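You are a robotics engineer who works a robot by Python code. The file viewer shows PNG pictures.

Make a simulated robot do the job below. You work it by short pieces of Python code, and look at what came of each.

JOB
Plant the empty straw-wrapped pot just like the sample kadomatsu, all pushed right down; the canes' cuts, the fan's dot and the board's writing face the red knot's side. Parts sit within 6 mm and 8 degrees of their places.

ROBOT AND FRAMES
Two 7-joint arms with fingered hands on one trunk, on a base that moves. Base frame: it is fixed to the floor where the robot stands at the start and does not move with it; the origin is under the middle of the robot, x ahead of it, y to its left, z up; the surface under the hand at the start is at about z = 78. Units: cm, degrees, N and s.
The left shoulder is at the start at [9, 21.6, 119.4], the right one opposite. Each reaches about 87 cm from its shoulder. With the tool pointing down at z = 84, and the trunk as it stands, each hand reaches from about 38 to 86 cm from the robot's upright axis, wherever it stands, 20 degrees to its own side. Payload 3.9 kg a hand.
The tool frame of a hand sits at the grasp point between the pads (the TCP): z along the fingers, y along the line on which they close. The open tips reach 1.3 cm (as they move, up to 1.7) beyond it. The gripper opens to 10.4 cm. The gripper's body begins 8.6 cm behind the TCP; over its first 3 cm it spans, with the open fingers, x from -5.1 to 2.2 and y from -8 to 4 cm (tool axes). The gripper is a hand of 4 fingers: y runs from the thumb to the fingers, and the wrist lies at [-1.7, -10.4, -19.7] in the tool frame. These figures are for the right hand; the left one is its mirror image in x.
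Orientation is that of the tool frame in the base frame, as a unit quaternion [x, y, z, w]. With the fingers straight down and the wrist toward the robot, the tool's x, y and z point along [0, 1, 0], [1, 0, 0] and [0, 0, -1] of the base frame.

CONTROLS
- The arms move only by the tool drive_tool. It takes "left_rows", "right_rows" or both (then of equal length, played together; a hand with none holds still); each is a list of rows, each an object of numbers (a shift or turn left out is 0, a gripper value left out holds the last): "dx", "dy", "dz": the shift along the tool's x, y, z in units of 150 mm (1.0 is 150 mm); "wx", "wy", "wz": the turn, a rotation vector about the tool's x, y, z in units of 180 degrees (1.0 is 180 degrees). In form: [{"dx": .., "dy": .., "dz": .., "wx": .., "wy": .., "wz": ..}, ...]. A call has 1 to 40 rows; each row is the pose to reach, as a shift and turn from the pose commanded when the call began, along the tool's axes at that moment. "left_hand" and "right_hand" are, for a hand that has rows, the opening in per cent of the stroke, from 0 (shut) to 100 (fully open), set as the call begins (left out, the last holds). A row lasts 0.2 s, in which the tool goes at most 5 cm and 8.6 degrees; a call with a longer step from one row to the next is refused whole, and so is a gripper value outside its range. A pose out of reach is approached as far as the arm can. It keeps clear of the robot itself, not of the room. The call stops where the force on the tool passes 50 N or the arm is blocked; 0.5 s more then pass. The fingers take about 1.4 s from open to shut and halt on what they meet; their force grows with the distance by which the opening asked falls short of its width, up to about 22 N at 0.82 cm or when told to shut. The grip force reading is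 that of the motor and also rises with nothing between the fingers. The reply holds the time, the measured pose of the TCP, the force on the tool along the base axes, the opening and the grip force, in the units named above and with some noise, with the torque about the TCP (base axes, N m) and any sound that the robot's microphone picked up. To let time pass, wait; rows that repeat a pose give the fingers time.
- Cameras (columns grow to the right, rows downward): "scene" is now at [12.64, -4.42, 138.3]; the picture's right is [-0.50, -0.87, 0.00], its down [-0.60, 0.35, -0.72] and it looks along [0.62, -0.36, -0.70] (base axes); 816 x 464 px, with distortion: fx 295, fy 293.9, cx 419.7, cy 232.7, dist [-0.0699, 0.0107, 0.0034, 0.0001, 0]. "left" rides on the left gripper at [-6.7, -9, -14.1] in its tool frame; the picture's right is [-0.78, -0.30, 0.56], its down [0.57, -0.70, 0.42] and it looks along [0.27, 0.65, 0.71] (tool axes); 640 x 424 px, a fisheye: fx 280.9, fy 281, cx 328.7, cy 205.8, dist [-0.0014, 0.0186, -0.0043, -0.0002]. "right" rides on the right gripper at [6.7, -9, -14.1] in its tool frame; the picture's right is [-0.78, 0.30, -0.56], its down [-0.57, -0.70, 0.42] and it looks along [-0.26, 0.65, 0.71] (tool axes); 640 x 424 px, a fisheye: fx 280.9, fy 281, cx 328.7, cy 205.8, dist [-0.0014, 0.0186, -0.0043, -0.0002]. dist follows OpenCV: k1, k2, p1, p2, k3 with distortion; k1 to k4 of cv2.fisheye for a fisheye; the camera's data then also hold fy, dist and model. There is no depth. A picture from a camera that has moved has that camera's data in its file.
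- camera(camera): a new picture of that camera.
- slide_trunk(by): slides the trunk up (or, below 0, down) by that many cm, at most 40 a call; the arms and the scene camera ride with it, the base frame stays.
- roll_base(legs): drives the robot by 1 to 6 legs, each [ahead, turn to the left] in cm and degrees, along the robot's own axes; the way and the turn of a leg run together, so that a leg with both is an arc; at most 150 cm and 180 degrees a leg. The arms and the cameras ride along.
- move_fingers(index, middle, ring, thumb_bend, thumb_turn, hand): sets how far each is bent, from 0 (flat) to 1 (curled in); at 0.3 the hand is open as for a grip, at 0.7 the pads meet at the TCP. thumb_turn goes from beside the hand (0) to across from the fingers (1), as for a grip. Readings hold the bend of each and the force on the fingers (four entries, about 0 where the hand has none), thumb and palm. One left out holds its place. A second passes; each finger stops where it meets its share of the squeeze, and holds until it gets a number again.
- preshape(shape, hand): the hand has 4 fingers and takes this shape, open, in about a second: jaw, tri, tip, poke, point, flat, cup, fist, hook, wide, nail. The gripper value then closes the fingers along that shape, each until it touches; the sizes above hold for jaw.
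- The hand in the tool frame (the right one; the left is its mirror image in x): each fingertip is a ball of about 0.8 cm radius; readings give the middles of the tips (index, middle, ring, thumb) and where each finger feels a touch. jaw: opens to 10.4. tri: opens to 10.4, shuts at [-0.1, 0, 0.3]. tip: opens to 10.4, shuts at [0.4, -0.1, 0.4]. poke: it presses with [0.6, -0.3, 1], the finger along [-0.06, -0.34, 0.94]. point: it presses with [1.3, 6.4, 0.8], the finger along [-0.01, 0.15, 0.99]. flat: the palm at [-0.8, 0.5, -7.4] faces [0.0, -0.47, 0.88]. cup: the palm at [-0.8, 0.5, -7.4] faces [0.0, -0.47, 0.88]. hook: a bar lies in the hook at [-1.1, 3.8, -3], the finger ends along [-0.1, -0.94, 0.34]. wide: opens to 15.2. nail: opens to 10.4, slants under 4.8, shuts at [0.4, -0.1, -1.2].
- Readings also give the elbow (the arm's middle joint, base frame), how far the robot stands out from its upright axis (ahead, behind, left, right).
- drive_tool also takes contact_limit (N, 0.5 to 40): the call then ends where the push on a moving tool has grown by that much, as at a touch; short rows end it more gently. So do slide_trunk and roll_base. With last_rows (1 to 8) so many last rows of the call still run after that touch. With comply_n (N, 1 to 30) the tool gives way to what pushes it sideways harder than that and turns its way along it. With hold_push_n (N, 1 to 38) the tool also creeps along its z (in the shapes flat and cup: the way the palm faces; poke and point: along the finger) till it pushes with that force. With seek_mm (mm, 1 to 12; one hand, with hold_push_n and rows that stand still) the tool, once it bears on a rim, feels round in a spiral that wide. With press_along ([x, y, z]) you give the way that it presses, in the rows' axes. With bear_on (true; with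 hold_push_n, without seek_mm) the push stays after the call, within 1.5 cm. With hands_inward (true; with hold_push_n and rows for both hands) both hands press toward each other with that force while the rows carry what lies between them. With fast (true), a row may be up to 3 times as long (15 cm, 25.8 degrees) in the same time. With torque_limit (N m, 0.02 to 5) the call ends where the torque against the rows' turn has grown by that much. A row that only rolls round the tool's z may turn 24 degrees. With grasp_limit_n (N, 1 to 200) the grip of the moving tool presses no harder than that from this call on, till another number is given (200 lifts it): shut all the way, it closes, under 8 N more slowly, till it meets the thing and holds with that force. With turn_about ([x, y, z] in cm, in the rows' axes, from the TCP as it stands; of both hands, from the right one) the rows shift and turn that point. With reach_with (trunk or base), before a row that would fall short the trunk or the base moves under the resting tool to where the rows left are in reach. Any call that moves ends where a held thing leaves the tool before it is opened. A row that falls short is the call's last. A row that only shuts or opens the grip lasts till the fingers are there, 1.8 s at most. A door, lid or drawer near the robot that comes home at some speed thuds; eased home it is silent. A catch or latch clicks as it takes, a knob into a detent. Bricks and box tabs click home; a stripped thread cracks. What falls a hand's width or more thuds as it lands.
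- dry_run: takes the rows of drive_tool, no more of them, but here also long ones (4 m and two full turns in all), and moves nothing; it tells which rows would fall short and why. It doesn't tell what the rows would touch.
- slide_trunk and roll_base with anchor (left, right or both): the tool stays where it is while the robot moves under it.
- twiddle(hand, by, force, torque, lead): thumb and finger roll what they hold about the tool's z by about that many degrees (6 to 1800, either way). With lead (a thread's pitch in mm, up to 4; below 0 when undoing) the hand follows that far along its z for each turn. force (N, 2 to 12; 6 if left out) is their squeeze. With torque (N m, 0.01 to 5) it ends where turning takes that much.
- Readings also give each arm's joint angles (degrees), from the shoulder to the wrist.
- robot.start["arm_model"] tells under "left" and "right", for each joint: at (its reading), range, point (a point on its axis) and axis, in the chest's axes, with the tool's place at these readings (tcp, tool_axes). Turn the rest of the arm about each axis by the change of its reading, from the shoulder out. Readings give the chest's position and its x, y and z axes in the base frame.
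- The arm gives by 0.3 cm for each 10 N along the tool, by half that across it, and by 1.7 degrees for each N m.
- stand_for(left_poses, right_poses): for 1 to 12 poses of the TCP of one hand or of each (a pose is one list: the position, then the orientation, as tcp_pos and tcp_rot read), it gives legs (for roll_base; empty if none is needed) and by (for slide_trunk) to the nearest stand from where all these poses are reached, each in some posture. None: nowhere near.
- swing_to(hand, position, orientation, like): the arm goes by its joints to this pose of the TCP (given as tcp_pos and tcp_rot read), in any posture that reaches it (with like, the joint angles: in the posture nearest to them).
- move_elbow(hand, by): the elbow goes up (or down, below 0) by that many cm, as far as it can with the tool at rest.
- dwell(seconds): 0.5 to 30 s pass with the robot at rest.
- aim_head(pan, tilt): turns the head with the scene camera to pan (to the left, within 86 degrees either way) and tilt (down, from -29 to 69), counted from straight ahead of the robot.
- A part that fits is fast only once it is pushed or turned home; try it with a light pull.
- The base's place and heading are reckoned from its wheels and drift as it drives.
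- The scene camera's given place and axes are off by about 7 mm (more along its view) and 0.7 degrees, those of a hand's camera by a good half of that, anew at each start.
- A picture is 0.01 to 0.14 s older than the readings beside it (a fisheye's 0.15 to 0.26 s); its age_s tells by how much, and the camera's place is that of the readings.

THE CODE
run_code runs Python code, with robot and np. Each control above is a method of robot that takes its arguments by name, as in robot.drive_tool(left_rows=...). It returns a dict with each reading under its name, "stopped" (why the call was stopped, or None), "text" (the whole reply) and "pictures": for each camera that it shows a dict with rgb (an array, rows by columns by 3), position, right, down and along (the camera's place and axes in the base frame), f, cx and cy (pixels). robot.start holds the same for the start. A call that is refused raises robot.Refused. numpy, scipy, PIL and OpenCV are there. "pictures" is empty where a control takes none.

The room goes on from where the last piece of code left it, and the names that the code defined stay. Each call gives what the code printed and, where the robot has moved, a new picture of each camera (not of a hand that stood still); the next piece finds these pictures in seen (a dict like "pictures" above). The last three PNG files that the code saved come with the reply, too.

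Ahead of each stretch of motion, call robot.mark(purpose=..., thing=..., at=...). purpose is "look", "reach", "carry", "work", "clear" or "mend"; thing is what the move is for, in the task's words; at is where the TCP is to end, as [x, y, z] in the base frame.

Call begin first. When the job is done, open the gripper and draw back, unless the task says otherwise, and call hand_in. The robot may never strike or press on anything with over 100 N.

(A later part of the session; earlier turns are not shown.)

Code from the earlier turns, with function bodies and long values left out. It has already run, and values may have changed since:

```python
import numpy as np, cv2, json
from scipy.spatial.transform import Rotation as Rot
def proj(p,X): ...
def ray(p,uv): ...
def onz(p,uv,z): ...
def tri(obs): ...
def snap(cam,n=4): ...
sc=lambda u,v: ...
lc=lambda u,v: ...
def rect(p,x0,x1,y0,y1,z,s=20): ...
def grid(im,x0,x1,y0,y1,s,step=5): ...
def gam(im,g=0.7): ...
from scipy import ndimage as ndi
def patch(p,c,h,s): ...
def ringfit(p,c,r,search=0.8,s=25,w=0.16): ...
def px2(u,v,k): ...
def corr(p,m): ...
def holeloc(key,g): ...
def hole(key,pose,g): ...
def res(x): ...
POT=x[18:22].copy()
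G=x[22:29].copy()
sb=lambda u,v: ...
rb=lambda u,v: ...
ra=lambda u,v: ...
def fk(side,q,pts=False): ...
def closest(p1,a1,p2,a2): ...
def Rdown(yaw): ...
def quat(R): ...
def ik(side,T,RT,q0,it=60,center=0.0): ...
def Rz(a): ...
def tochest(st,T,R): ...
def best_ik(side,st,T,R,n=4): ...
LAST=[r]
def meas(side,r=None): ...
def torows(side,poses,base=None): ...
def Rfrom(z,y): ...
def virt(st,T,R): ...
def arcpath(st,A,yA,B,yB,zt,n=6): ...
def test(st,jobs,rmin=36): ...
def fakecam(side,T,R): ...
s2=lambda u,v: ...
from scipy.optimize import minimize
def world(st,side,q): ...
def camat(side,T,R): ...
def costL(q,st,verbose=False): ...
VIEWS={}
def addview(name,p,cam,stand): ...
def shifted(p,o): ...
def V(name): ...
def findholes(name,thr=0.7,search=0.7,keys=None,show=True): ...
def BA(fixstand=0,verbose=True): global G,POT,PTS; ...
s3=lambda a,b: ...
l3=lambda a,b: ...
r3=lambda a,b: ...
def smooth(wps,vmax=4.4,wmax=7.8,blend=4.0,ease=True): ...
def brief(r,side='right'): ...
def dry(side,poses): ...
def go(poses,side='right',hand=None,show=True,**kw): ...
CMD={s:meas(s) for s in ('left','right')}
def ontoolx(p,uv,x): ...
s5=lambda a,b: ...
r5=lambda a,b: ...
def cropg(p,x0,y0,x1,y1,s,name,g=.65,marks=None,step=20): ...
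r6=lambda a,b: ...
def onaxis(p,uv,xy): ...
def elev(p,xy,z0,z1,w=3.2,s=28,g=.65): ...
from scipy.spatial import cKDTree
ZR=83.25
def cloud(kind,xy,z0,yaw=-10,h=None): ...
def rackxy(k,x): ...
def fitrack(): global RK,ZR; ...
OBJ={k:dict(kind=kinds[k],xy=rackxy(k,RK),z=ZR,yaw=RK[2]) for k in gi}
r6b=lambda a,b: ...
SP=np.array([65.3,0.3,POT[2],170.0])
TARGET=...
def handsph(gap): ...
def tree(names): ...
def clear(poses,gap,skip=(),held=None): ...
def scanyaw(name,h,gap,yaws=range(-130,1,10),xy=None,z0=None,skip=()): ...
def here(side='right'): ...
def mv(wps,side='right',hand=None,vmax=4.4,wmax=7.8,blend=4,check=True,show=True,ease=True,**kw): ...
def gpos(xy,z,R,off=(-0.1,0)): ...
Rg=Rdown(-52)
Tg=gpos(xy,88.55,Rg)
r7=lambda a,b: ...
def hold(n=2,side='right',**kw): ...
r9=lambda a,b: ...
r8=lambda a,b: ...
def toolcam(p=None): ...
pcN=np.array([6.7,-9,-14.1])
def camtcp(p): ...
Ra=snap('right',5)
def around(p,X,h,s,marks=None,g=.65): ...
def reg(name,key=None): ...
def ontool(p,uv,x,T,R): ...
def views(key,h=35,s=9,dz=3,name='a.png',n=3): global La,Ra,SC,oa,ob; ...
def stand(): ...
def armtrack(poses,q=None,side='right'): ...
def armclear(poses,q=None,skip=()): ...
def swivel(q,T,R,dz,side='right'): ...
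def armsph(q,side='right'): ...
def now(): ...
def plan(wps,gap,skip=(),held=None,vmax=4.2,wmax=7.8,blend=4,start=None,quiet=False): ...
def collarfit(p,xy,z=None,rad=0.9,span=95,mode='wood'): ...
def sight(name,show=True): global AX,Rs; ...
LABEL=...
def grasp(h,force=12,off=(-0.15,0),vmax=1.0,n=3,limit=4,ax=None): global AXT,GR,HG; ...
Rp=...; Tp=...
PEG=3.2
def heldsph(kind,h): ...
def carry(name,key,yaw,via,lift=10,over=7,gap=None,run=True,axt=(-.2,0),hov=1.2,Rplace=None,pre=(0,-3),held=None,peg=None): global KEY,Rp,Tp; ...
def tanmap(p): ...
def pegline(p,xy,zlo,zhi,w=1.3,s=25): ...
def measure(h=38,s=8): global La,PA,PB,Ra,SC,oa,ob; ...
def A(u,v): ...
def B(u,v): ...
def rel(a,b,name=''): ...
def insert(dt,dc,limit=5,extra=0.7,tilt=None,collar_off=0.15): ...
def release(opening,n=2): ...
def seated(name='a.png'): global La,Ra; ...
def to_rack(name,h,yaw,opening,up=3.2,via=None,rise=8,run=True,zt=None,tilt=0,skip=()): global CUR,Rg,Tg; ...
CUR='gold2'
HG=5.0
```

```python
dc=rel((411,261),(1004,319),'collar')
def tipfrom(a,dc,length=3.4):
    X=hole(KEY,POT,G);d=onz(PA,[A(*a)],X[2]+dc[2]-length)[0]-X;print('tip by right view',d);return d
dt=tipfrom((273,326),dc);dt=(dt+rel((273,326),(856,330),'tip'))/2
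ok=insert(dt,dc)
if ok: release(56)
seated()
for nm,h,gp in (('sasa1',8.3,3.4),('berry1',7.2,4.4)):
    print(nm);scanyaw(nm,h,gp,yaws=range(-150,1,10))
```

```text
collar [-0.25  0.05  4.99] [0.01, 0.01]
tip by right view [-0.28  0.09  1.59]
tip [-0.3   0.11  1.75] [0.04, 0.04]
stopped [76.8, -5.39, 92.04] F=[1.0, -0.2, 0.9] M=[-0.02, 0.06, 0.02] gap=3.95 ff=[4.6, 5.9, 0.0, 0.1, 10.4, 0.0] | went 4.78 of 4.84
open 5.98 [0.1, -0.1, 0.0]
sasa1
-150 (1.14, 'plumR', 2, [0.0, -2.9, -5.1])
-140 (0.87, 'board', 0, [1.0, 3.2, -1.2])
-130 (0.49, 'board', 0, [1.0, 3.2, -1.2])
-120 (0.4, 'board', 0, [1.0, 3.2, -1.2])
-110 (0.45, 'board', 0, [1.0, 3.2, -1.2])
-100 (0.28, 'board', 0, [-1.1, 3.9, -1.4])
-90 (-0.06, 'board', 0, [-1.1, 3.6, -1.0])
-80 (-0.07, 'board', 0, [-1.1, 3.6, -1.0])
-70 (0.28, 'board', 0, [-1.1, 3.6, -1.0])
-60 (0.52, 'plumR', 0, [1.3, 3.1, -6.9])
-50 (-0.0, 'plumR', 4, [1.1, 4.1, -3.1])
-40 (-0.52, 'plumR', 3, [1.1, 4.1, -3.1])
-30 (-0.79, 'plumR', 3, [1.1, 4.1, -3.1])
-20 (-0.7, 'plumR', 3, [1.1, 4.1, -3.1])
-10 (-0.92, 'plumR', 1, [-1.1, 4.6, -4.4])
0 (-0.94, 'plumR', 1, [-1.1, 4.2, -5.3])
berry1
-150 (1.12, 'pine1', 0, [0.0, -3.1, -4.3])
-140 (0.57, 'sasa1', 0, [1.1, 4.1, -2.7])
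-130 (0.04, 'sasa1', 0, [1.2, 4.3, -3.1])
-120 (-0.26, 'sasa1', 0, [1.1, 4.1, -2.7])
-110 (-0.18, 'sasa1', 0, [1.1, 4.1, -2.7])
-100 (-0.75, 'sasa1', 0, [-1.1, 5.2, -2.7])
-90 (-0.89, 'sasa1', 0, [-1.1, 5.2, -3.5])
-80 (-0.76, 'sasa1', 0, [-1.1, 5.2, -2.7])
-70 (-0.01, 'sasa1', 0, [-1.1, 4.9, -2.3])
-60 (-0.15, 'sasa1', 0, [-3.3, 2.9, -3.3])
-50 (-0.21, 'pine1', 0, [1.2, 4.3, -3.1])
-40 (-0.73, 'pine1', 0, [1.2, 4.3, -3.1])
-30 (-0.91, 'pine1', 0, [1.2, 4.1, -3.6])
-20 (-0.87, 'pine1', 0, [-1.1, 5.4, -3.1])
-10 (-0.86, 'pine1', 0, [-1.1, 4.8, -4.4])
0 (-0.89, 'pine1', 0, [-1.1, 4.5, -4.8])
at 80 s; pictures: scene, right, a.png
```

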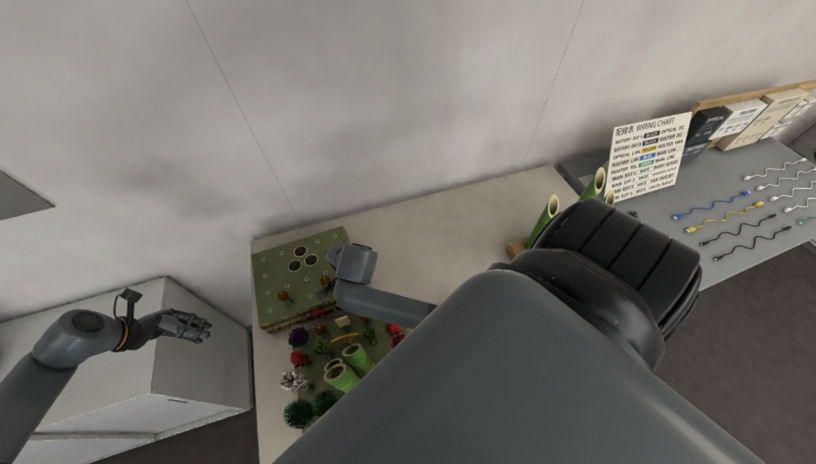

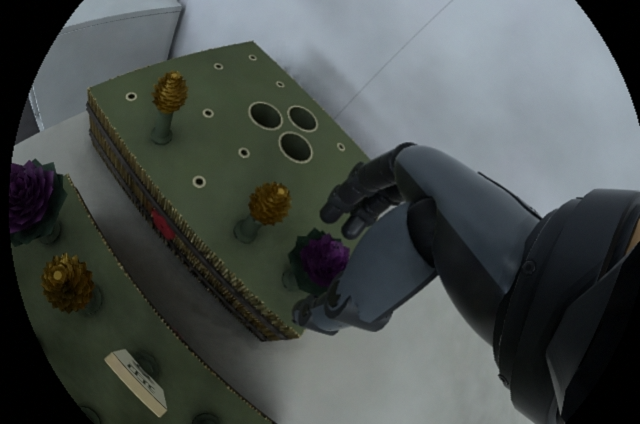

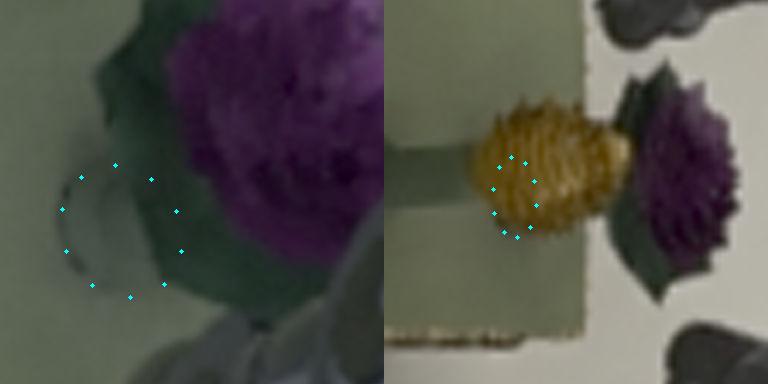

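```python
def handsph(gap):
    y=gap/2+0.8;f=(y-0.8)/5;S=[]
    def chain(ps,rs):
        for (a,b,ra_,rb_) in zip(ps[:-1],ps[1:],rs[:-1],rs[1:]):
            n=int(np.linalg.norm(np.subtract(a,b))/0.5)+1
            for t in np.linspace(0,1,n+1): S.append(np.r_[np.array(a)*(1-t)+np.array(b)*t,ra_*(1-t)+rb_*t])
    chain([(.7+.5*f,y,.35),(.8+.45*f,y+.9-.95*f,-.9),(1.05+.25*f,2.8+2.3*f,-3.4),(1.35,2.9,-7.9)],[.8,.8,.95,1.15])
    chain([(-1.15,y,.42),(-1.15,y+1.6-1.1*f,-.7),(-1.1,4.1+2.5*f,-3.3),(-1.1,3,-7.9)],[.8,.8,.95,1.15])
    chain([(-3,-.5,-6.2),(-3.1,.2,-4.6),(-3.3,2.7,-3.5),(-3.6,2.9,-8)],[.8,.8,1,1.2])
    chain([(0,-y,.25),(0,-y-1.6+2.5*f,-1.8),(0,-2.7-1.1*f,-4.7),(0,-1.8,-8.7)],[.85,1.05,1.5,2])
    for xx in (-3.2,-1.2,.6): chain([(xx,2.2,-8.8),(xx,-4,-13)],[1.8,2.4])
    chain([(-1.7,-5.5,-13.5),(-1.7,-10.4,-19.7)],[4,4.3]);chain([(1.5,-7,-15),(7,-9.7,-15)],[.8,.8]);S.append([7,-9.7,-15,1.9])
    return np.array(S)
print('cane feet',onz(V('RsG2'),[[187,108]],ZR))
OBJ['caneM']['xy']=np.array([60.5,-61.7]);OBJ['caneT']['xy']=np.array([58.0,-73.3]);OBJ['caneS']['xy']=np.array([55.5,-84.9])
GP={'cab':(4.9,5.6),'berry':(7.8,4.4),'sasa':(8.8,3.4),'board':(7.7,1.8),'fan':(10.2,1.8),'pine':(12.3,5.3),'plum':(13.3,5.1)}
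CH={'caneM':(23.5,'cL'),'caneT':(30,'cB'),'caneS':(17.5,'cR')}
rem=['white','fan','board','sasa1','sasa2','berry1','berry2','pine1','pine2','pine3','pine4','plumR','plumW','caneS','caneM','caneT']
dest={'white':[(0,2)],'fan':[(1,0)],'board':[(0,0)],'sasa1':[(1,1),(1,-1)],'sasa2':[(1,1),(1,-1)],'berry1':[(1,2),(1,-2)],'berry2':[(1,2),(1,-2)],'plumR':[(2,2)],'plumW':[(2,-2)],'caneS':['cR'],'caneM':['cL'],'caneT':['cB']}
for i in '1234': dest['pine'+i]=[(3,2),(3,1),(3,-1),(3,-2)]
def pairs(xy,z,gap,yaws,trees):
    S=handsph(gap);out={}
    for yaw in yaws:
        P=np.vstack([S[:,:3]@Rdown(yaw).T+[xy[0],xy[1],z+dz] for dz in (0,1.5,3,5,8)]);rr=np.tile(S[:,3],5)
        out[yaw]={n:float((t.query(P,distance_upper_bound=9)[0]-rr).min()) for n,t in trees.items()}
    return out
RT={n:tree([n])[0] for n in rem+['silver','yellow']}
PT={k:cKDTree(cloud(kd,hole(k,POT,G)[:2],POT[2],POT[3],{'cB':30,'cL':23.5,'cR':17.5}.get(k))) for k,kd in TARGET.items()}
RC={};PC={}
for n in rem:
    kd=OBJ[n]['kind'];h,gp=GP[kd] if kd!='cane' else (OBJ[n]['h']-5.2,4.6)
    ry=[-12] if kd in('fan','board','cane') else range(-150,-5,6)
    RC[n]=pairs(OBJ[n]['xy'],ZR+h,gp,ry,{m:t for m,t in RT.items() if m!=n})
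    for k in dest[n]:
        if k not in PC:
            hh=h if kd!='cane' else CH[n][0]-5.2
            py=[-9] if kd in('fan','board','cane') else range(-20,81,10)
            PC[k]=pairs(hole(k,POT,G),POT[2]+hh,gp,py,{m:t for m,t in PT.items() if m!=k})
from functools import lru_cache
done0=frozenset([(0,-2),(0,-1),(0,1)])
@lru_cache(None)
def rbest(n,left): return max((min([3]+[v[m] for m in list(left)+['silver','yellow'] if m!=n]),y) for y,v in RC[n].items())
@lru_cache(None)
def pbest(k,done): return max((min([3]+[v[m] for m in done]),-abs(y-30),y) for y,v in PC[k].items())
beam={(frozenset(rem),done0):(0,[])}
for step in range(16):
    nb={}
    for (left,done),(cost,seq) in beam.items():
        for n in left:
            rc,ry=rbest(n,left)
            for k in dest[n]:
                if k in done: continue
                pc,_,py=pbest(k,done);c=cost+np.exp(-2.5*rc)+np.exp(-2.5*pc);key=(left-{n},done|{k})
                if key not in nb or c<nb[key][0]: nb[key]=(c,seq+[(n,round(rc,1),ry,k,round(pc,1),py)])
    beam=dict(sorted(nb.items(),key=lambda kv:kv[1][0])[:30000])
c,seq=list(beam.values())[0];print(c)
for s in seq: print(s)
```

```text
cane feet [[ 59.64 -62.56  83.25]]
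0.24737123092509392
('sasa1', 1.2, -144, (1, 1), 3, 40)
('berry1', 3, -114, (1, -2), 3, 60)
('pine4', 2.2, -36, (3, 2), 3, 30)
('plumW', 1.9, -36, (2, -2), 3, 30)
('pine3', 2.2, -42, (3, 1), 3, -20)
('pine2', 1.1, -150, (3, -2), 3, 80)
('sasa2', 2.7, -6, (1, -1), 1.9, 40)
('board', 2.7, -12, (0, 0), 1.9, -9)
('fan', 2.1, -12, (1, 0), 2.7, -9)
('white', 3, -90, (0, 2), 2.2, 30)
('berry2', 2.4, -6, (1, 2), 2.0, 30)
('plumR', 2.2, -48, (2, 2), 2.3, 80)
('caneS', 3, -12, 'cR', 1.8, -9)
('caneM', 3, -12, 'cL', 2.5, -9)
('pine1', 3, -6, (3, -1), 1.9, 10)
('caneT', 3, -12, 'cB', 1.2, -9)
at 80 s; pictures: none, as the robot has not moved
```

```python
cl=V('La')['position']
def blocks(a,b,t):
    P=a+(b-a)*np.linspace(0,1,120)[:,None];return t.query(P)[0].min()<0.45
OCC={k:{m for m,t in PT.items() if m!=k and blocks(hole(k,POT,G)+[0,0,1.4],cl,t)} for k in PC}
OCR={}
for k in PC:
    kd=TARGET[k];h=GP[kd][0] if kd!='cane' else {'cB':30,'cL':23.5,'cR':17.5}[k]-5.2
    for y in PC[k]:
        X=hole(k,POT,G);cr=X+[0,0,h+4.4]+Rdown(y)@pcN
        OCR[k,y]={m for m,t in PT.items() if m!=k and (blocks(X+[0,0,1.2],cr,t) or blocks(X,cr,t))}
print(OCC)
okyaw={(0,2):(40,70),(1,2):(30,60),(1,1):(30,60),(1,-1):(0,60),(1,-2):(0,60),(2,2):(20,50),(2,-2):(0,50),(3,2):(20,40),(3,1):(10,40),(3,-1):(0,50),(3,-2):(0,50)}
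@lru_cache(None)
def rbest(n,left): return max((min([2.5]+[v[m] for m in list(left)+['silver','yellow'] if m!=n]),-abs(y+55),y) for y,v in RC[n].items() if y>=-115)[::2]
@lru_cache(None)
def pbest(k,done):
    lo_,hi_=okyaw.get(k,(-20,0))
    return min((np.exp(-2.5*min([2.5]+[v[m] for m in done]))+(0.25 if OCR[k,y]&done else 0)+(0.06 if OCC[k]&done else 0),abs(y-25),y,min([2.5]+[v[m] for m in done]),bool(OCR[k,y]&done),bool(OCC[k]&done)) for y,v in PC[k].items() if lo_<=y<=hi_)
def search(rem,done0):
    beam={(frozenset(rem),frozenset(done0)):(0,[])}
    for step in range(len(rem)):
        nb={}
        for (left,done),(cost,seq) in beam.items():
            for n in left:
                rc,ry=rbest(n,left)
                for k in dest[n]:
                    if k in done: continue
                    pb=pbest(k,done);c=cost+np.exp(-2.5*rc)+pb[0];key=(left-{n},done|{k})
                    if key not in nb or c<nb[key][0]: nb[key]=(c,seq+[(n,round(rc,1),ry,k,round(pb[3],1),pb[2],'R hidden' if pb[4] else '','L hidden' if pb[5] else '')])
        beam=dict(sorted(nb.items(),key=lambda kv:kv[1][0])[:30000])
    c,seq=list(beam.values())[0];print(c)
    for s in seq: print(s)
search(rem,done0)
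```

```text
{(0, 2): set(), (1, 0): set(), (0, 0): {(0, 1)}, (1, 1): set(), (1, -1): set(), (1, 2): set(), (1, -2): set(), (3, 2): set(), (3, 1): {(2, 2)}, (3, -1): {'cB', 'cL'}, (3, -2): {'cR', 'cL'}, (2, 2): set(), (2, -2): {(1, 0)}, 'cR': {(1, 1)}, 'cL': set(), 'cB': {'cL'}}
1.0470804100186963
('pine4', 2.2, -36, (3, -2), 2.5, 20, '', '')
('sasa1', 0.8, -108, (1, 1), 2.5, 30, '', '')
('berry1', 2.5, -102, (1, -2), 2.5, 50, '', '')
('plumW', 1.9, -36, (2, -2), 0.9, 50, '', '')
('pine3', 2.2, -42, (3, 1), 2.5, 20, '', '')
('sasa2', 2.5, -12, (1, -1), 1.9, 40, '', '')
('pine2', 1.0, -54, (3, 2), 2.1, 20, '', '')
('board', 2.5, -12, (0, 0), 1.9, -9, '', 'L hidden')
('fan', 2.1, -12, (1, 0), 2.5, -9, '', '')
('white', 2.5, -84, (0, 2), 1.6, 40, '', '')
('berry2', 2.4, -6, (1, 2), 2.0, 30, '', '')
('caneS', 2.5, -12, 'cR', 1.8, -9, '', 'L hidden')
('plumR', 2.2, -48, (2, 2), 0.9, 50, '', '')
('pine1', 2.5, -96, (3, -1), 1.5, 20, '', '')
('caneM', 2.5, -12, 'cL', 2.5, -9, '', '')
('caneT', 2.5, -12, 'cB', 1.2, -9, 'R hidden', 'L hidden')
at 80 s; pictures: none, as the robot has not moved
```

```python
scanyaw('sasa1',9.0,3.3,yaws=range(-140,-50,8))
def vtest(st,n,yA,key,yB,zt):
    kd=OBJ[n]['kind'];h=GP[kd][0] if kd!='cane' else OBJ[n]['h']-5.2
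    A_=np.r_[OBJ[n]['xy'],ZR+h];B_=hole(key,POT,G)+[0,0,h+(1 if kd=='cane' else 0)]
    P=[([66,-48,zt],Rdown(-30)),([A_[0],A_[1],zt],Rdown(yA))]+arcpath(st,A_,yA,B_,yB,zt)
    s0=stand();out=[]
    for T,R in P:
        t,r_=tochest(st,T,R);out.append((Rz(s0[2])@t+[s0[0],s0[1],117.28+s0[3]],Rz(s0[2])@r_))
    t=dry('right',[(CMD['right'][0]+[0,0,8],CMD['right'][1])]+out)
    if 'every' not in t: print('  ',n,key,t[:130].replace('right hand would fall short:',''))
CMD['right']=now()
jobs=[('pine4',-50,(3,-1),20,116),('plumW',-45,(2,-2),50,116),('pine3',-45,(3,1),25,116),('sasa2',-20,(1,-1),40,110),('pine2',-54,(3,2),30,116),('board',-12,(0,0),-9,108),('fan',-12,(1,0),-9,110),('white',-90,(0,2),45,106),('berry2',-20,(1,2),35,110),('plumR',-48,(2,2),45,116),('caneS',-20,'cR',-17,120),('caneM',-12,'cL',-9,124),('caneT',-12,'cB',-9,130)]
for st in [(32,-7,13,26),(33,-8,10,24),(34,-6,8,24),(31,-7,13,22)]:
    print(st)
    for j in jobs: vtest(st,*j)
```

```text
-140 (1.13, 'board', 0, [0.9, 2.8, -0.5])
-132 (0.9, 'board', 0, [0.9, 2.8, -0.5])
-124 (0.8, 'board', 0, [0.9, 2.8, -0.5])
-116 (0.8, 'board', 0, [0.9, 2.8, -0.5])
-108 (0.9, 'board', 0, [0.9, 3.0, -0.9])
-100 (0.5, 'board', 0, [-1.2, 3.7, -0.7])
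-92 (0.2, 'board', 0, [-1.2, 3.7, -0.7])
-84 (0.17, 'board', 0, [-1.2, 3.7, -0.7])
-76 (0.24, 'board', 0, [-1.2, 3.7, -0.7])
-68 (0.54, 'board', 0, [-1.2, 3.4, -0.4])
-60 (0.6, 'plumR', 0, [1.3, 3.2, -6.1])
-52 (0.29, 'plumR', 0, [1.3, 3.2, -6.1])
(32, -7, 13, 26)
   pine4 (3, -1)  row 2, 3, 4, 5, 6, 7 (row 2: joint 4 at its end (1 is at the shoulder); short by 18.2 cm and 15.0 deg
   plumW (2, -2)  row 2, 3, 4, 5, 6, 7 (row 2: joint 4 at its end (1 is at the shoulder); short by 18.2 cm and 15.0 deg
   pine3 (3, 1)  row 2, 3, 4, 5, 6, 7 (row 2: joint 4 at its end (1 is at the shoulder); short by 18.2 cm and 15.0 deg
   sasa2 (1, -1)  row 3, 4, 5, 6, 7, 8, 10, 11, 12 (row 3: joint 2, 7 at its end (1 is at the shoulder); short by 25.3 
   pine2 (3, 2)  row 2, 3, 4, 5, 6, 7 (row 2: joint 4 at its end (1 is at the shoulder); short by 18.2 cm and 15.0 deg
   fan (1, 0)  row 3, 4, 5, 6, 7, 8, 10, 11, 12 (row 3: joint 2, 7 at its end (1 is at the shoulder); short by 34.5 
   berry2 (1, 2)  row 3, 4, 5, 6, 7, 10, 11, 12 (row 3: joint 2, 7 at its end (1 is at the shoulder); short by 30.5 cm 
   plumR (2, 2)  row 2, 3, 4, 5, 6, 7 (row 2: joint 4 at its end (1 is at the shoulder); short by 18.2 cm and 15.0 deg
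   caneS cR  row 2, 3, 4, 5, 6, 7 (row 2: the arm would meet the robot's body; short by 21.5 cm and 17.0 degrees; 
   caneM cL  row 2, 3, 4, 5, 6, 7, 8 (row 2: the arm would meet the robot's body; short by 24.2 cm and 19.0 degree
   caneT cB  row 2, 3, 4, 5, 6, 7, 8 (row 2: the arm would meet the robot's body; short by 28.3 cm and 20.0 degree
(33, -8, 10, 24)
   pine4 (3, -1)  row 2, 3, 4, 5, 6, 7 (row 2: the arm would meet the robot's body; short by 18.0 cm and 14.0 degrees; 
   plumW (2, -2)  row 2, 3, 4, 5, 6, 7, 8 (row 2: the arm would meet the robot's body; short by 18.0 cm and 14.0 degree
   pine3 (3, 1)  row 2, 3, 4, 5, 6, 7 (row 2: the arm would meet the robot's body; short by 18.0 cm and 14.0 degrees; 
   sasa2 (1, -1)  row 2, 3, 4, 5, 6, 7, 8, 9, 10, 11, 12 (row 2: joint 2, 4, 7 at its end (1 is at the shoulder); short
   pine2 (3, 2)  row 2, 3, 4, 5, 6, 7 (row 2: the arm would meet the robot's body; short by 18.0 cm and 14.0 degrees; 
   board (0, 0)  row 3, 4, 5, 6, 7 (row 3: joint 2, 7 at its end (1 is at the shoulder); short by 19.8 cm and 13.0 deg
   fan (1, 0)  row 2, 3, 4, 5, 6, 7, 10, 11, 12 (row 2: joint 2, 4, 7 at its end (1 is at the shoulder); short by 8.
   berry2 (1, 2)  row 2, 3, 4, 5, 6, 7, 10, 11, 12 (row 2: joint 2, 4, 7 at its end (1 is at the shoulder); short by 8.
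   plumR (2, 2)  row 2, 3, 4, 5, 6, 7 (row 2: the arm would meet the robot's body; short by 18.0 cm and 14.0 degrees; 
   caneS cR  row 2, 3, 4, 5, 6, 7 (row 2: the arm would meet the robot's body; short by 20.8 cm and 15.0 degrees; 
   caneM cL  row 2, 3, 4, 5, 6, 7, 8 (row 2: the arm would meet the robot's body; short by 23.5 cm and 17.0 degree
   caneT cB  row 2, 3, 4, 5, 6, 7, 8 (row 2: the arm would meet the robot's body; short by 27.6 cm and 18.0 degree
(34, -6, 8, 24)
   pine4 (3, -1)  row 2, 3, 4, 5, 6, 7 (row 2: the arm would meet the robot's body; short by 18.1 cm and 13.0 degrees; 
   plumW (2, -2)  row 2, 3, 4, 5, 6, 7 (row 2: the arm would meet the robot's body; short by 18.1 cm and 13.0 degrees; 
   pine3 (3, 1)  row 2, 3, 4, 5, 6, 7 (row 2: the arm would meet the robot's body; short by 18.1 cm and 13.0 degrees; 
   sasa2 (1, -1)  row 3, 4, 5, 6, 7, 8, 9, 10, 11, 12 (row 3: joint 2, 7 at its end (1 is at the shoulder); short by 26
   pine2 (3, 2)  row 2, 3, 4, 5, 6, 7 (row 2: the arm would meet the robot's body; short by 18.1 cm and 13.0 degrees; 
   board (0, 0)  row 3, 4, 5, 6, 7 (row 3: joint 2, 7 at its end (1 is at the shoulder); short by 20.3 cm and 13.0 deg
   fan (1, 0)  row 3, 4, 5, 6, 7, 10, 11, 12 (row 3: joint 2, 7 at its end (1 is at the shoulder); short by 35.8 cm 
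   berry2 (1, 2)  row 3, 4, 5, 6, 7, 10, 11, 12 (row 3: joint 2, 7 at its end (1 is at the shoulder); short by 31.7 cm 
   plumR (2, 2)  row 2, 3, 4, 5, 6, 7 (row 2: the arm would meet the robot's body; short by 18.1 cm and 13.0 degrees; 
   caneS cR  row 2, 3, 4, 5, 6, 7 (row 2: the arm would meet the robot's body; short by 21.0 cm and 14.0 degrees; 
   caneM cL  row 2, 3, 4, 5, 6, 7, 8 (row 2: the arm would meet the robot's body; short by 23.7 cm and 15.0 degree
   caneT cB  row 2, 3, 4, 5, 6, 7, 8 (row 2: the arm would meet the robot's body; short by 27.8 cm and 17.0 degree
(31, -7, 13, 22)
   pine4 (3, -1)  row 2, 3, 4, 5, 6, 7 (row 2: the arm would meet the robot's body; short by 20.3 cm and 16.0 degrees; 
   plumW (2, -2)  row 2, 3, 4, 5, 6, 7, 8 (row 2: the arm would meet the robot's body; short by 20.3 cm and 16.0 degree
   pine3 (3, 1)  row 2, 3, 4, 5, 6, 7 (row 2: the arm would meet the robot's body; short by 20.3 cm and 16.0 degrees; 
   sasa2 (1, -1)  row 2, 3, 4, 5, 6, 7, 8, 9, 10, 11, 12 (row 2: joint 2, 4, 7 at its end (1 is at the shoulder); short
   pine2 (3, 2)  row 2, 3, 4, 5, 6, 7 (row 2: the arm would meet the robot's body; short by 20.3 cm and 16.0 degrees; 
   board (0, 0)  row 3, 4, 5, 6, 7 (row 3: joint 2, 7 at its end (1 is at the shoulder); short by 23.0 cm and 15.0 deg
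   fan (1, 0)  row 2, 3, 4, 5, 6, 7, 10, 11, 12 (row 2: joint 2, 4, 7 at its end (1 is at the shoulder); short by 11
   white (0, 2)  row 3, 4, 5, 6 (row 3: joint 2, 7 at its end (1 is at the shoulder); short by 31.9 cm and 40.0 degree
   berry2 (1, 2)  row 2, 3, 4, 5, 6, 7, 10, 11, 12 (row 2: joint 2, 4, 7 at its end (1 is at the shoulder); short by 11
   plumR (2, 2)  row 2, 3, 4, 5, 6, 7 (row 2: the arm would meet the robot's body; short by 20.3 cm and 16.0 degrees; 
   caneS cR  row 2, 3, 4, 5, 6, 7 (row 2: the arm would meet the robot's body; short by 23.5 cm and 17.0 degrees; 
   caneM cL  row 2, 3, 4, 5, 6, 7, 8 (row 2: the arm would meet the robot's body; short by 26.1 cm and 19.0 degree
   caneT cB  row 2, 3, 4, 5, 6, 7, 8 (row 2: the arm would meet the robot's body; short by 30.1 cm and 20.0 degree
at 80 s; pictures: scene
```

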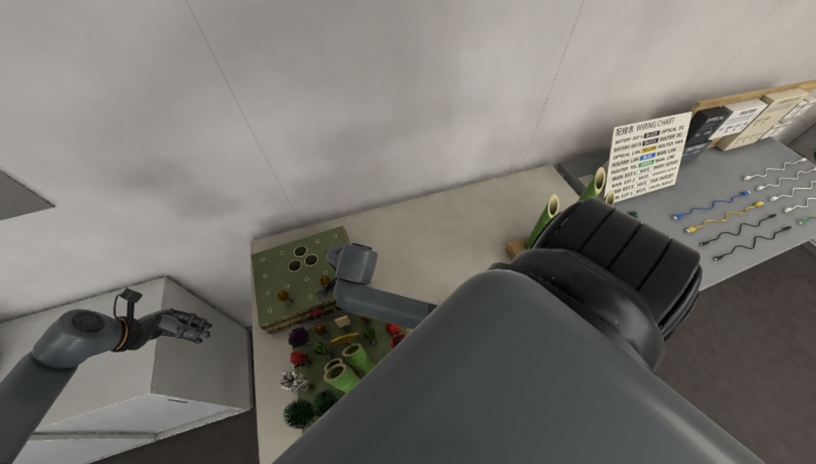

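```python
ps=to_rack('sasa1',9.0,-110,32,via=[([72,-34,108],Rdown(-30)),([56,-53,109],Rdown(-85))],rise=8,up=3.5,zt=104)
```

```text
25 rows; every row is in reach | leave (2.96, 'gold1', 1, [1.0, 3.8, 0.4]) | way (2.78, 'berry1', 59, [0.0, -2.5, 0.2]) | arm (4.3, 'scL', 0, [59.0, -7.0, 110.0])
t=85.7 stop=None pos=[46.4, -61.56, 95.6] F=[-0.3, -0.1, -0.2] M=[0.01, 0.01, 0.0] gap=3.44 ff=[0.0, 0.0, 0.0, 0.1, 0.1, 0.0]
collar [ 46.66 -61.49] vs model [0.18 0.02] fit 0.015 cam tcp [ 46.48 -61.71  95.59]
at 86 s; pictures: scene, right, a.png
```

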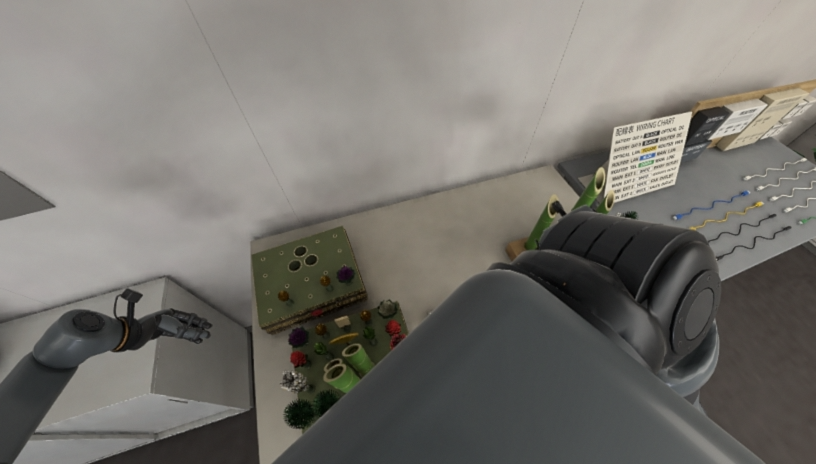

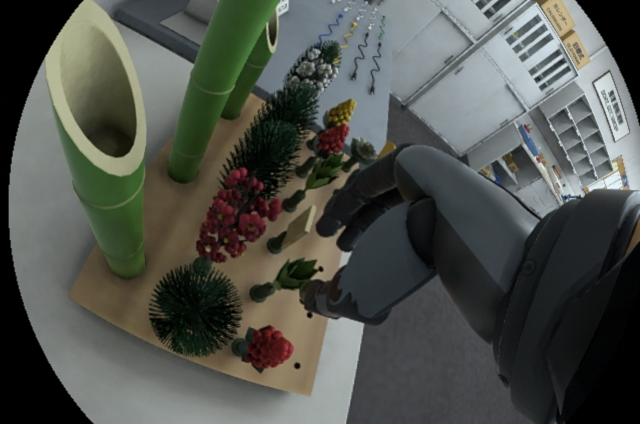

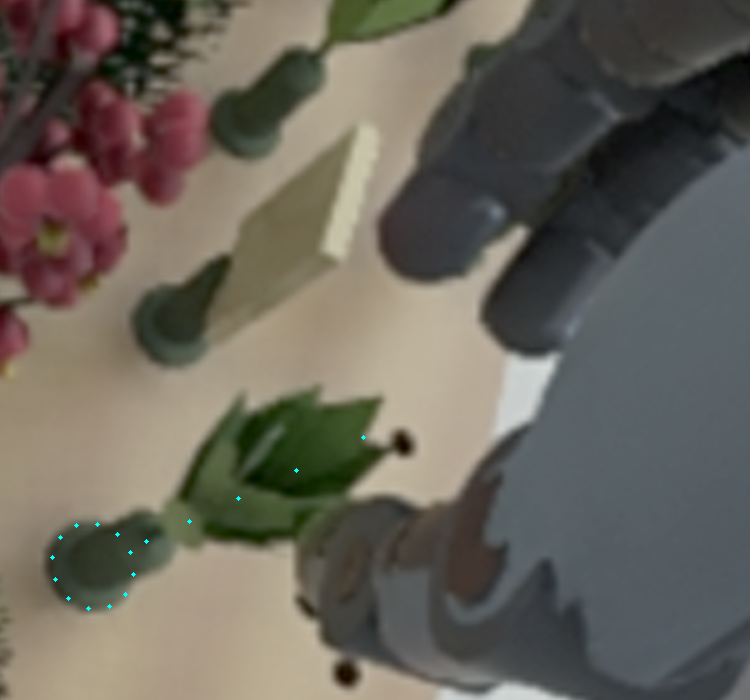

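```python
addview('RsS1',Rs,'right',1)
ok=grasp(9.0,ax=(AX+OBJ['sasa1']['xy'])/2)
```

```text
t=87.7 stop=None pos=[46.71, -61.49, 92.49] F=[-0.3, 0.7, 0.0] M=[-0.01, -0.01, -0.01] gap=3.44 ff=[0.0, 0.0, 0.0, 0.0, 0.0, 0.0]
t=89.2 stop=None pos=[46.72, -61.51, 92.51] F=[0.8, 0.6, 0.2] M=[0.01, -0.01, 0.01] gap=2.13 ff=[2.1, 3.2, 0.0, 0.0, 5.3, 0.1] mean [-0.01, -0.21, 0.17]
tips [[0.84, 1.63, 0.44], [-1.06, 1.66, 0.32], [-3.01, -0.78, -5.81], [0.05, -2.03, 0.24]] touch [[0.6, 1.14, 0.54], [-0.95, 1.23, 0.5], None, [-0.12, -1.45, 0.38]]
at 89 s; pictures: scene, right
```

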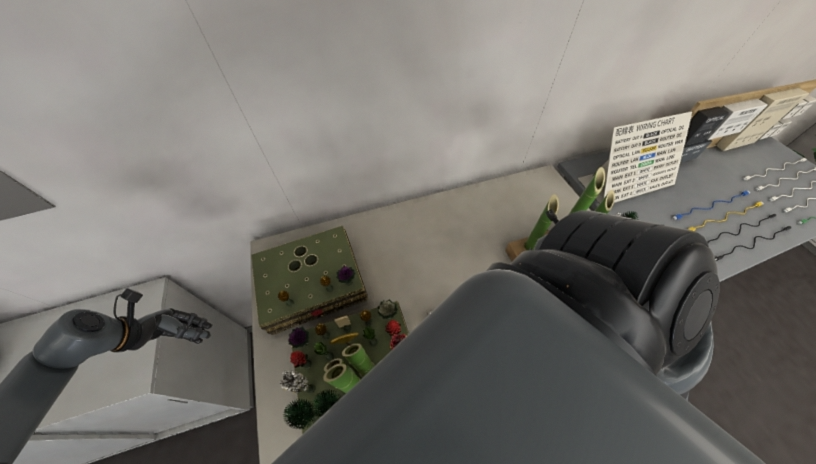

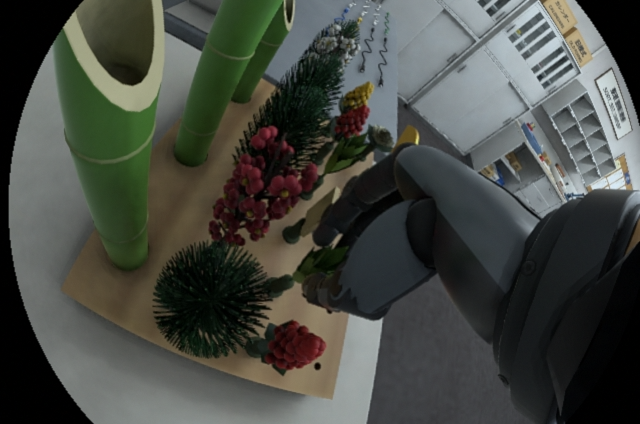

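```python
def yawof(R): return float(np.degrees(np.arctan2(R[1,1],R[0,1])))
def Rdowns(ys):
    a=np.radians(ys);R=np.zeros((len(a),3,3));R[:,0,1]=np.cos(a);R[:,1,1]=np.sin(a);R[:,0,0]=-np.sin(a);R[:,1,0]=np.cos(a);R[:,2,2]=-1;return R
def shoulder(st=None):
    st=st or stand();return np.array([st[0],st[1],117.28+st[3]])+Rz(st[2])@[6.58,-22.28,0]
_edt={}
def field(skip):
    key=tuple((n,tuple(np.round(o['xy'],1))) for n,o in OBJ.items() if n not in skip)
    if key not in _edt:
        _edt.clear();t,_=tree([n for n in OBJ if n not in skip]);P=t.data;o=np.array([15,-110,76.]);g=np.ones((110,150,70),bool)
        I=np.round(P-o).astype(int);g[I[:,0],I[:,1],I[:,2]]=False;g[:,:,:8]=False
        X,Y=np.meshgrid(np.arange(110)+o[0],np.arange(150)+o[1],indexing='ij')
        for P0 in (POT,SP):
            l=(np.stack([X-P0[0],Y-P0[1]],-1))@Rz(P0[3])[:2,:2];m=(l[...,0]>-3.5)&(l[...,0]<21)&(abs(l[...,1])<15);g[m,:12]=False
        g[(Y>27)&(X>40),:45]=False
        _edt[key]=(ndi.distance_transform_edt(g),o)
    return _edt[key]
def optpath(A_,yA,B_,yB,gap,held=None,skip=(),rmin=36,liftmin=4,overmin=4,margin=2.8,st=None,rmax=61):
    D,o=field(skip);S=handsph(gap)[::3]
    if held is not None: S=np.r_[S,held]
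    sh=shoulder(st);A_=np.array(A_,float);B_=np.array(B_,float)
    def pts(x): return np.vstack([np.r_[A_[:2],x[0],yA],x[2:].reshape(-1,4)*[1,1,1,2],np.r_[B_[:2],x[1],yB]])
    u=np.linspace(0,1,9)[:,None]
    def cost(x):
        W=pts(x);Q=np.vstack([W[i]*(1-u)+W[i+1]*u for i in range(len(W)-1)]);R=Rdowns(Q[:,3])
        P=np.einsum('nij,kj->nki',R,S[:,:3])+Q[:,None,:3]
        d=ndi.map_coordinates(D,(P.reshape(-1,3)-o).T,order=1,mode='nearest').reshape(len(Q),-1)-S[:,3]
        dm=d.min(1);dist=np.minimum(np.linalg.norm(Q[:,:2]-A_[:2],axis=1),np.linalg.norm(Q[:,:2]-B_[:2],axis=1))
        w=np.linalg.norm(R@[-1.7,-10.4,-19.7]+Q[:,:3]-sh,axis=1)
        dW=np.diff(W,axis=0);tt=np.hypot(np.linalg.norm(dW[:,:3],axis=1)/4,dW[:,3]/11)
        dn=dW/np.maximum(tt,1e-6)[:,None]/[4,4,4,11];bend=np.sum(np.diff(np.vstack([[0,0,1,0],dn,[0,0,-1,0]]),axis=0)**2)
        return tt.sum()+(x[0]-A_[2]+x[1]-B_[2])/4+0.6*bend+0.3*np.var(tt)+3*np.sum(np.maximum(0,margin-dm)**2)+np.sum(np.maximum(0,rmin-w)**2)+np.sum(np.maximum(0,w-rmax)**2)*.5+5*max(0,A_[2]+liftmin-x[0])**2+5*max(0,B_[2]+overmin-x[1])**2
    best=None
    for zt in (max(A_[2],B_[2])+10,max(A_[2],B_[2])+24):
        a=A_[:2]-sh[:2];b=B_[:2]-sh[:2];v=[]
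        for s in (.25,.5,.75):
            az=(1-s)*np.arctan2(a[1],a[0])+s*np.arctan2(b[1],b[0]);ra_=max(44,(1-s)*np.linalg.norm(a)+s*np.linalg.norm(b))
            v+=[sh[0]+ra_*np.cos(az),sh[1]+ra_*np.sin(az),zt,((1-s)*yA+s*yB)/2]
        s=minimize(cost,np.r_[zt,zt,v],method='L-BFGS-B',options=dict(maxiter=120,eps=0.05))
        if best is None or s.fun<best.fun: best=s
    return pts(best.x)
def densify(start,ps):
    out=[]
    for a,b in zip([start]+ps[:-1],ps): out+=[((a[0]*(1-u)+b[0]*u),b[1] if u>.5 else a[1]) for u in (.34,.67,1)]
    return out
def carry(key,yaw,run=True,axt=(-.2,0),hov=1.3,held=None,peg=None,rmins=(35,38,41),first=(0.4,1.2,2.4,3.9),armmin=2.0,**kw):
    global Tp,Rp,KEY,PS
    name=CUR;peg=PEG if peg is None else peg
    KEY=key;X=hole(key,POT,G);Rp=Rdown(yaw);Tp=gpos(X[:2],X[2]+HG+peg+hov,Rp,axt);T,R=now()
    held=heldsph(OBJ[name]['kind'],HG) if held is None else held;gap=LAST[0]['right_finger_gap']+.3
    for rmin in rmins:
        W=optpath(T,yawof(R),Tp,yaw,gap,held,(name,),rmin=rmin,liftmin=first[-1]+3,overmin=3,**kw)
        f=[(T+[0,0,z],R) for z in first]
        ps=f+smooth([f[-1],(W[0,:3],R)]+[(w[:3],Rdown(w[3])) for w in W[1:]]+[(Tp,Rp)],4.2,8.0,3.5);CMD['right']=(T,R)
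        down=[(Tp-[0,0,z],Rp) for z in np.linspace(0,peg+hov,5)]
        c=clear(densify((T,R),ps)[12:],gap,(name,),held);c2=clear(down,gap+1,(name,));a=armclear(ps+down,skip=(name,))[0];d=dry('right',ps+down[-1:]) if len(ps)<40 else 'too long'
        print(W.round().tolist());print(len(ps),'rows;',d,'| way',c,'| seat',c2,'| arm',a)
        if 'every row' in d: break
    PS=ps
    if run and 'every row' in d and c[0]>0.3 and a[0]>armmin:
        robot.mark(purpose='carry',thing=LABEL[name]+' to its hole in the empty pot',at=[float(v) for v in Tp-[0,0,peg+hov]])
        r=go(ps);print('tips',r['right_fingertips'],'elbow',r['right_elbow']);measure();return True
    return False
def to_rack(name,h,yaw,opening,up=3.4,run=True,skip=(),rmins=(35,38,41),leave=5,xy=None,show=True,**kw):
    global Tg,Rg,CUR,PS
    o=OBJ[name];Rg=Rdown(yaw);Tg=gpos(o['xy'] if xy is None else xy,ZR+h,Rg);T,R=now();prev=CUR;g=opening*.104;g2=max(g,LAST[0]['right_finger_gap'])
    for rmin in rmins:
        W=optpath(T,yawof(R),Tg+[0,0,up],yaw,g2,None,(),rmin=rmin,liftmin=leave,overmin=2,**kw)
        f=[(T+[0,0,z],R) for z in (0.6,1.8)];CMD['right']=(T,R)
        ps=f+smooth([f[-1],(W[0,:3],R)]+[(w[:3],Rdown(w[3])) for w in W[1:]]+[(Tg+[0,0,up],Rg)],4.2,8.0,3.5)
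        dense=densify((T,R),ps);c=clear(dense[:15],g2,(prev,)+skip);c2=clear(dense[12:],g,(name,)+skip);c3=clear([(Tg+[0,0,z],Rg) for z in (0,1,2,3)],g,(name,)+skip);a=armclear(ps+[(Tg,Rg)])[0];d=dry('right',ps+[(Tg,Rg)])
        print(W.round().tolist());print(len(ps),'rows;',d,'| leave',c,'| way',c2,'| grip',c3,'| arm',a)
        if 'every row' in d: break
    PS=ps
    if run and 'every row' in d and min(c[0],c2[0])>0.1 and a[0]>1.5:
        robot.mark(purpose='reach',thing=LABEL[name]+' in the rack',at=[float(v) for v in Tg]);CUR=name
        go(ps,hand=opening);sight(name,show);return True
    return False
HG=9.2
carry((1,1),45)
```

```text
[[47.0, -61.0, 111.0, -110.0], [62.0, -61.0, 123.0, -92.0], [78.0, -40.0, 117.0, -48.0], [84.0, -15.0, 112.0, 1.0], [85.0, 10.0, 103.0, 45.0]]
34 rows; every row is in reach | way (2.37, 'plumR', 15, [-0.2, 0.0, 12.4]) | seat (3.46, 'gold2', 4, [0.0, -2.5, 0.2]) | arm (11.0, 'pine1', 0, [49.0, -48.0, 110.0])
t=96.4 stop=None pos=[84.83, 10.1, 100.21] F=[-0.1, 0.3, -0.1] M=[0.04, 0.02, 0.02] gap=1.85 ff=[3.0, 5.0, 0.1, 0.1, 7.7, 0.1]
tips [[0.85, 1.5, 0.38], [-1.1, 1.67, 0.42], [-3.02, -0.35, -6.52], [0.05, -2.03, 0.24]] elbow [56.82, -25.59, 122.22]
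holes seen 12 13
at 96 s; pictures: scene, right, a.png
```

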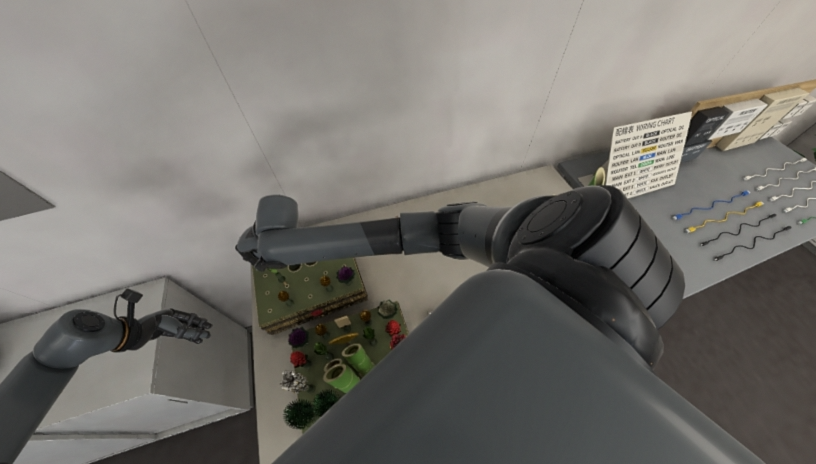

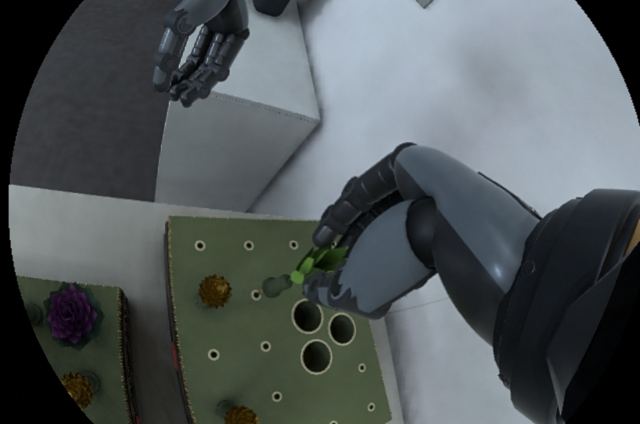

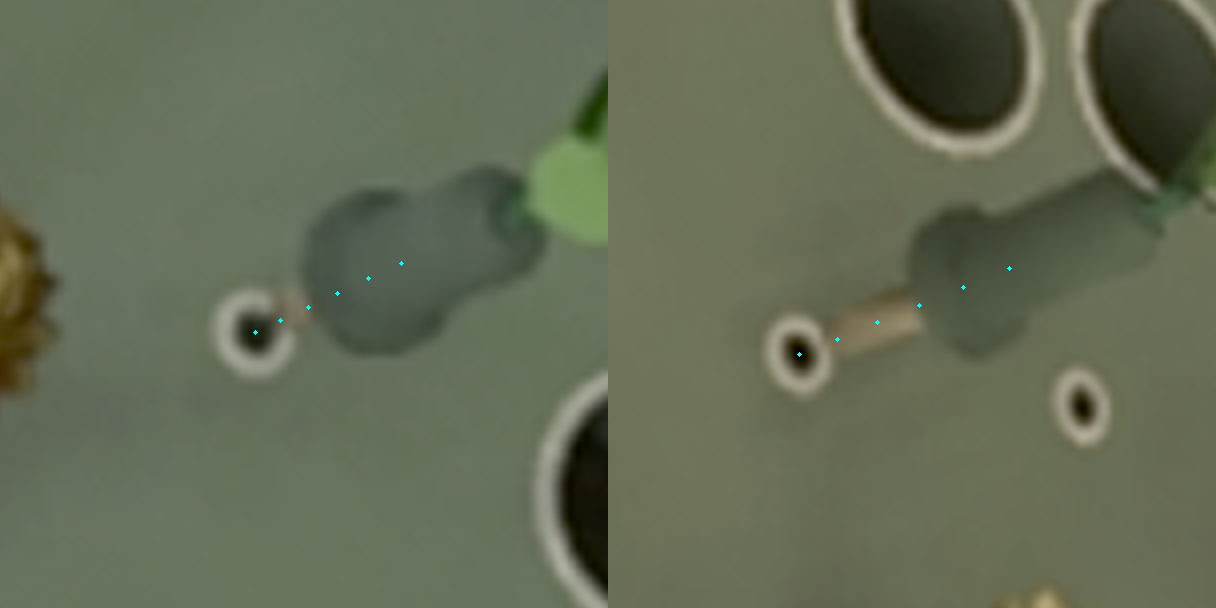

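```python
dt=rel((272,320),(822,345),'tip');dc=rel((381,272),(968,281),'collar')
ok=insert(dt,dc)
if ok: release(34)
seated()
scanyaw('berry1',7.8,4.4,yaws=range(-130,-50,10))
```

```text
tip [-0.01  0.05  0.7 ] [0.02, 0.02]
collar [0.07 0.03 4.18] [0.03, 0.03]
stopped [84.93, 10.3, 99.52] F=[-0.5, 0.5, 1.0] M=[-0.01, -0.01, 0.01] gap=2.0 ff=[4.0, 6.7, 0.0, 0.1, 10.1, 0.1] | went 0.78 of 4.03
-130 (0.41, 'sasa1', 0, [1.1, 3.6, -2.2])
-120 (0.23, 'sasa1', 0, [1.1, 3.6, -2.2])
-110 (0.33, 'sasa1', 0, [-1.1, 4.7, -2.0])
-100 (-0.38, 'sasa1', 0, [-1.1, 4.7, -2.0])
-90 (-0.76, 'sasa1', 0, [-1.1, 4.8, -2.4])
-80 (-0.49, 'sasa1', 0, [-1.1, 4.7, -2.0])
-70 (0.1, 'sasa1', 0, [-1.1, 4.5, -1.6])
-60 (0.3, 'sasa1', 0, [-3.3, 2.7, -3.5])
at 99 s; pictures: scene, right, a.png
```

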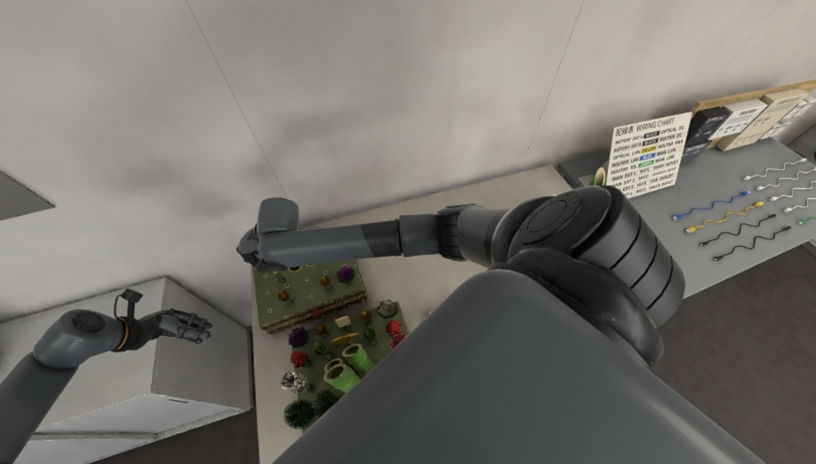

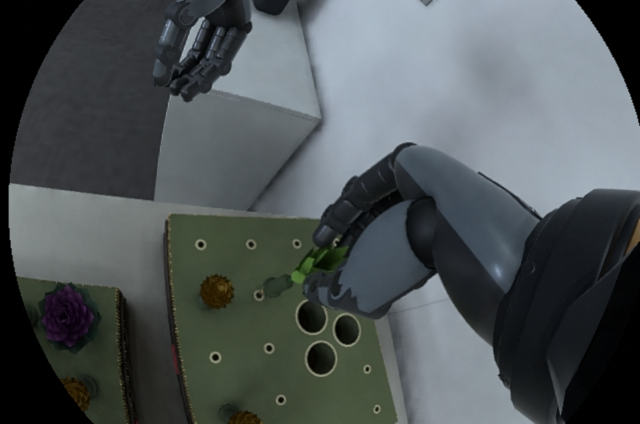

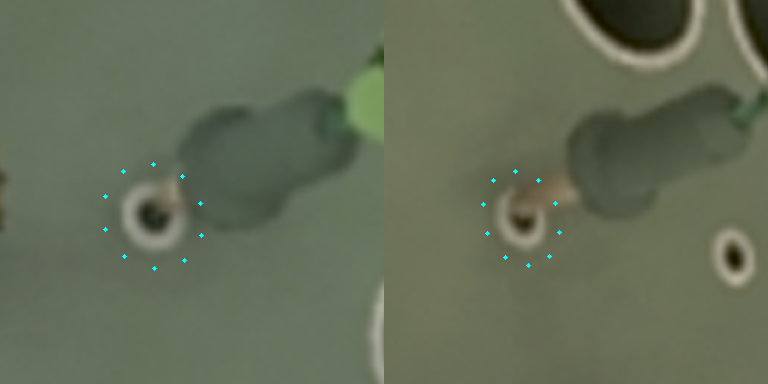

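```python
prev=camtcp(VIEWS['Ra']['p'])[0];measure(h=30,s=10);print(camtcp(Ra)[0],CMD['right'][0],Tp)
```

```text
holes seen 12 11
[84.94 10.06 99.24] [84.93 10.3  99.52] [ 84.77  10.2  100.5 ]
at 99 s; pictures: a.png
```

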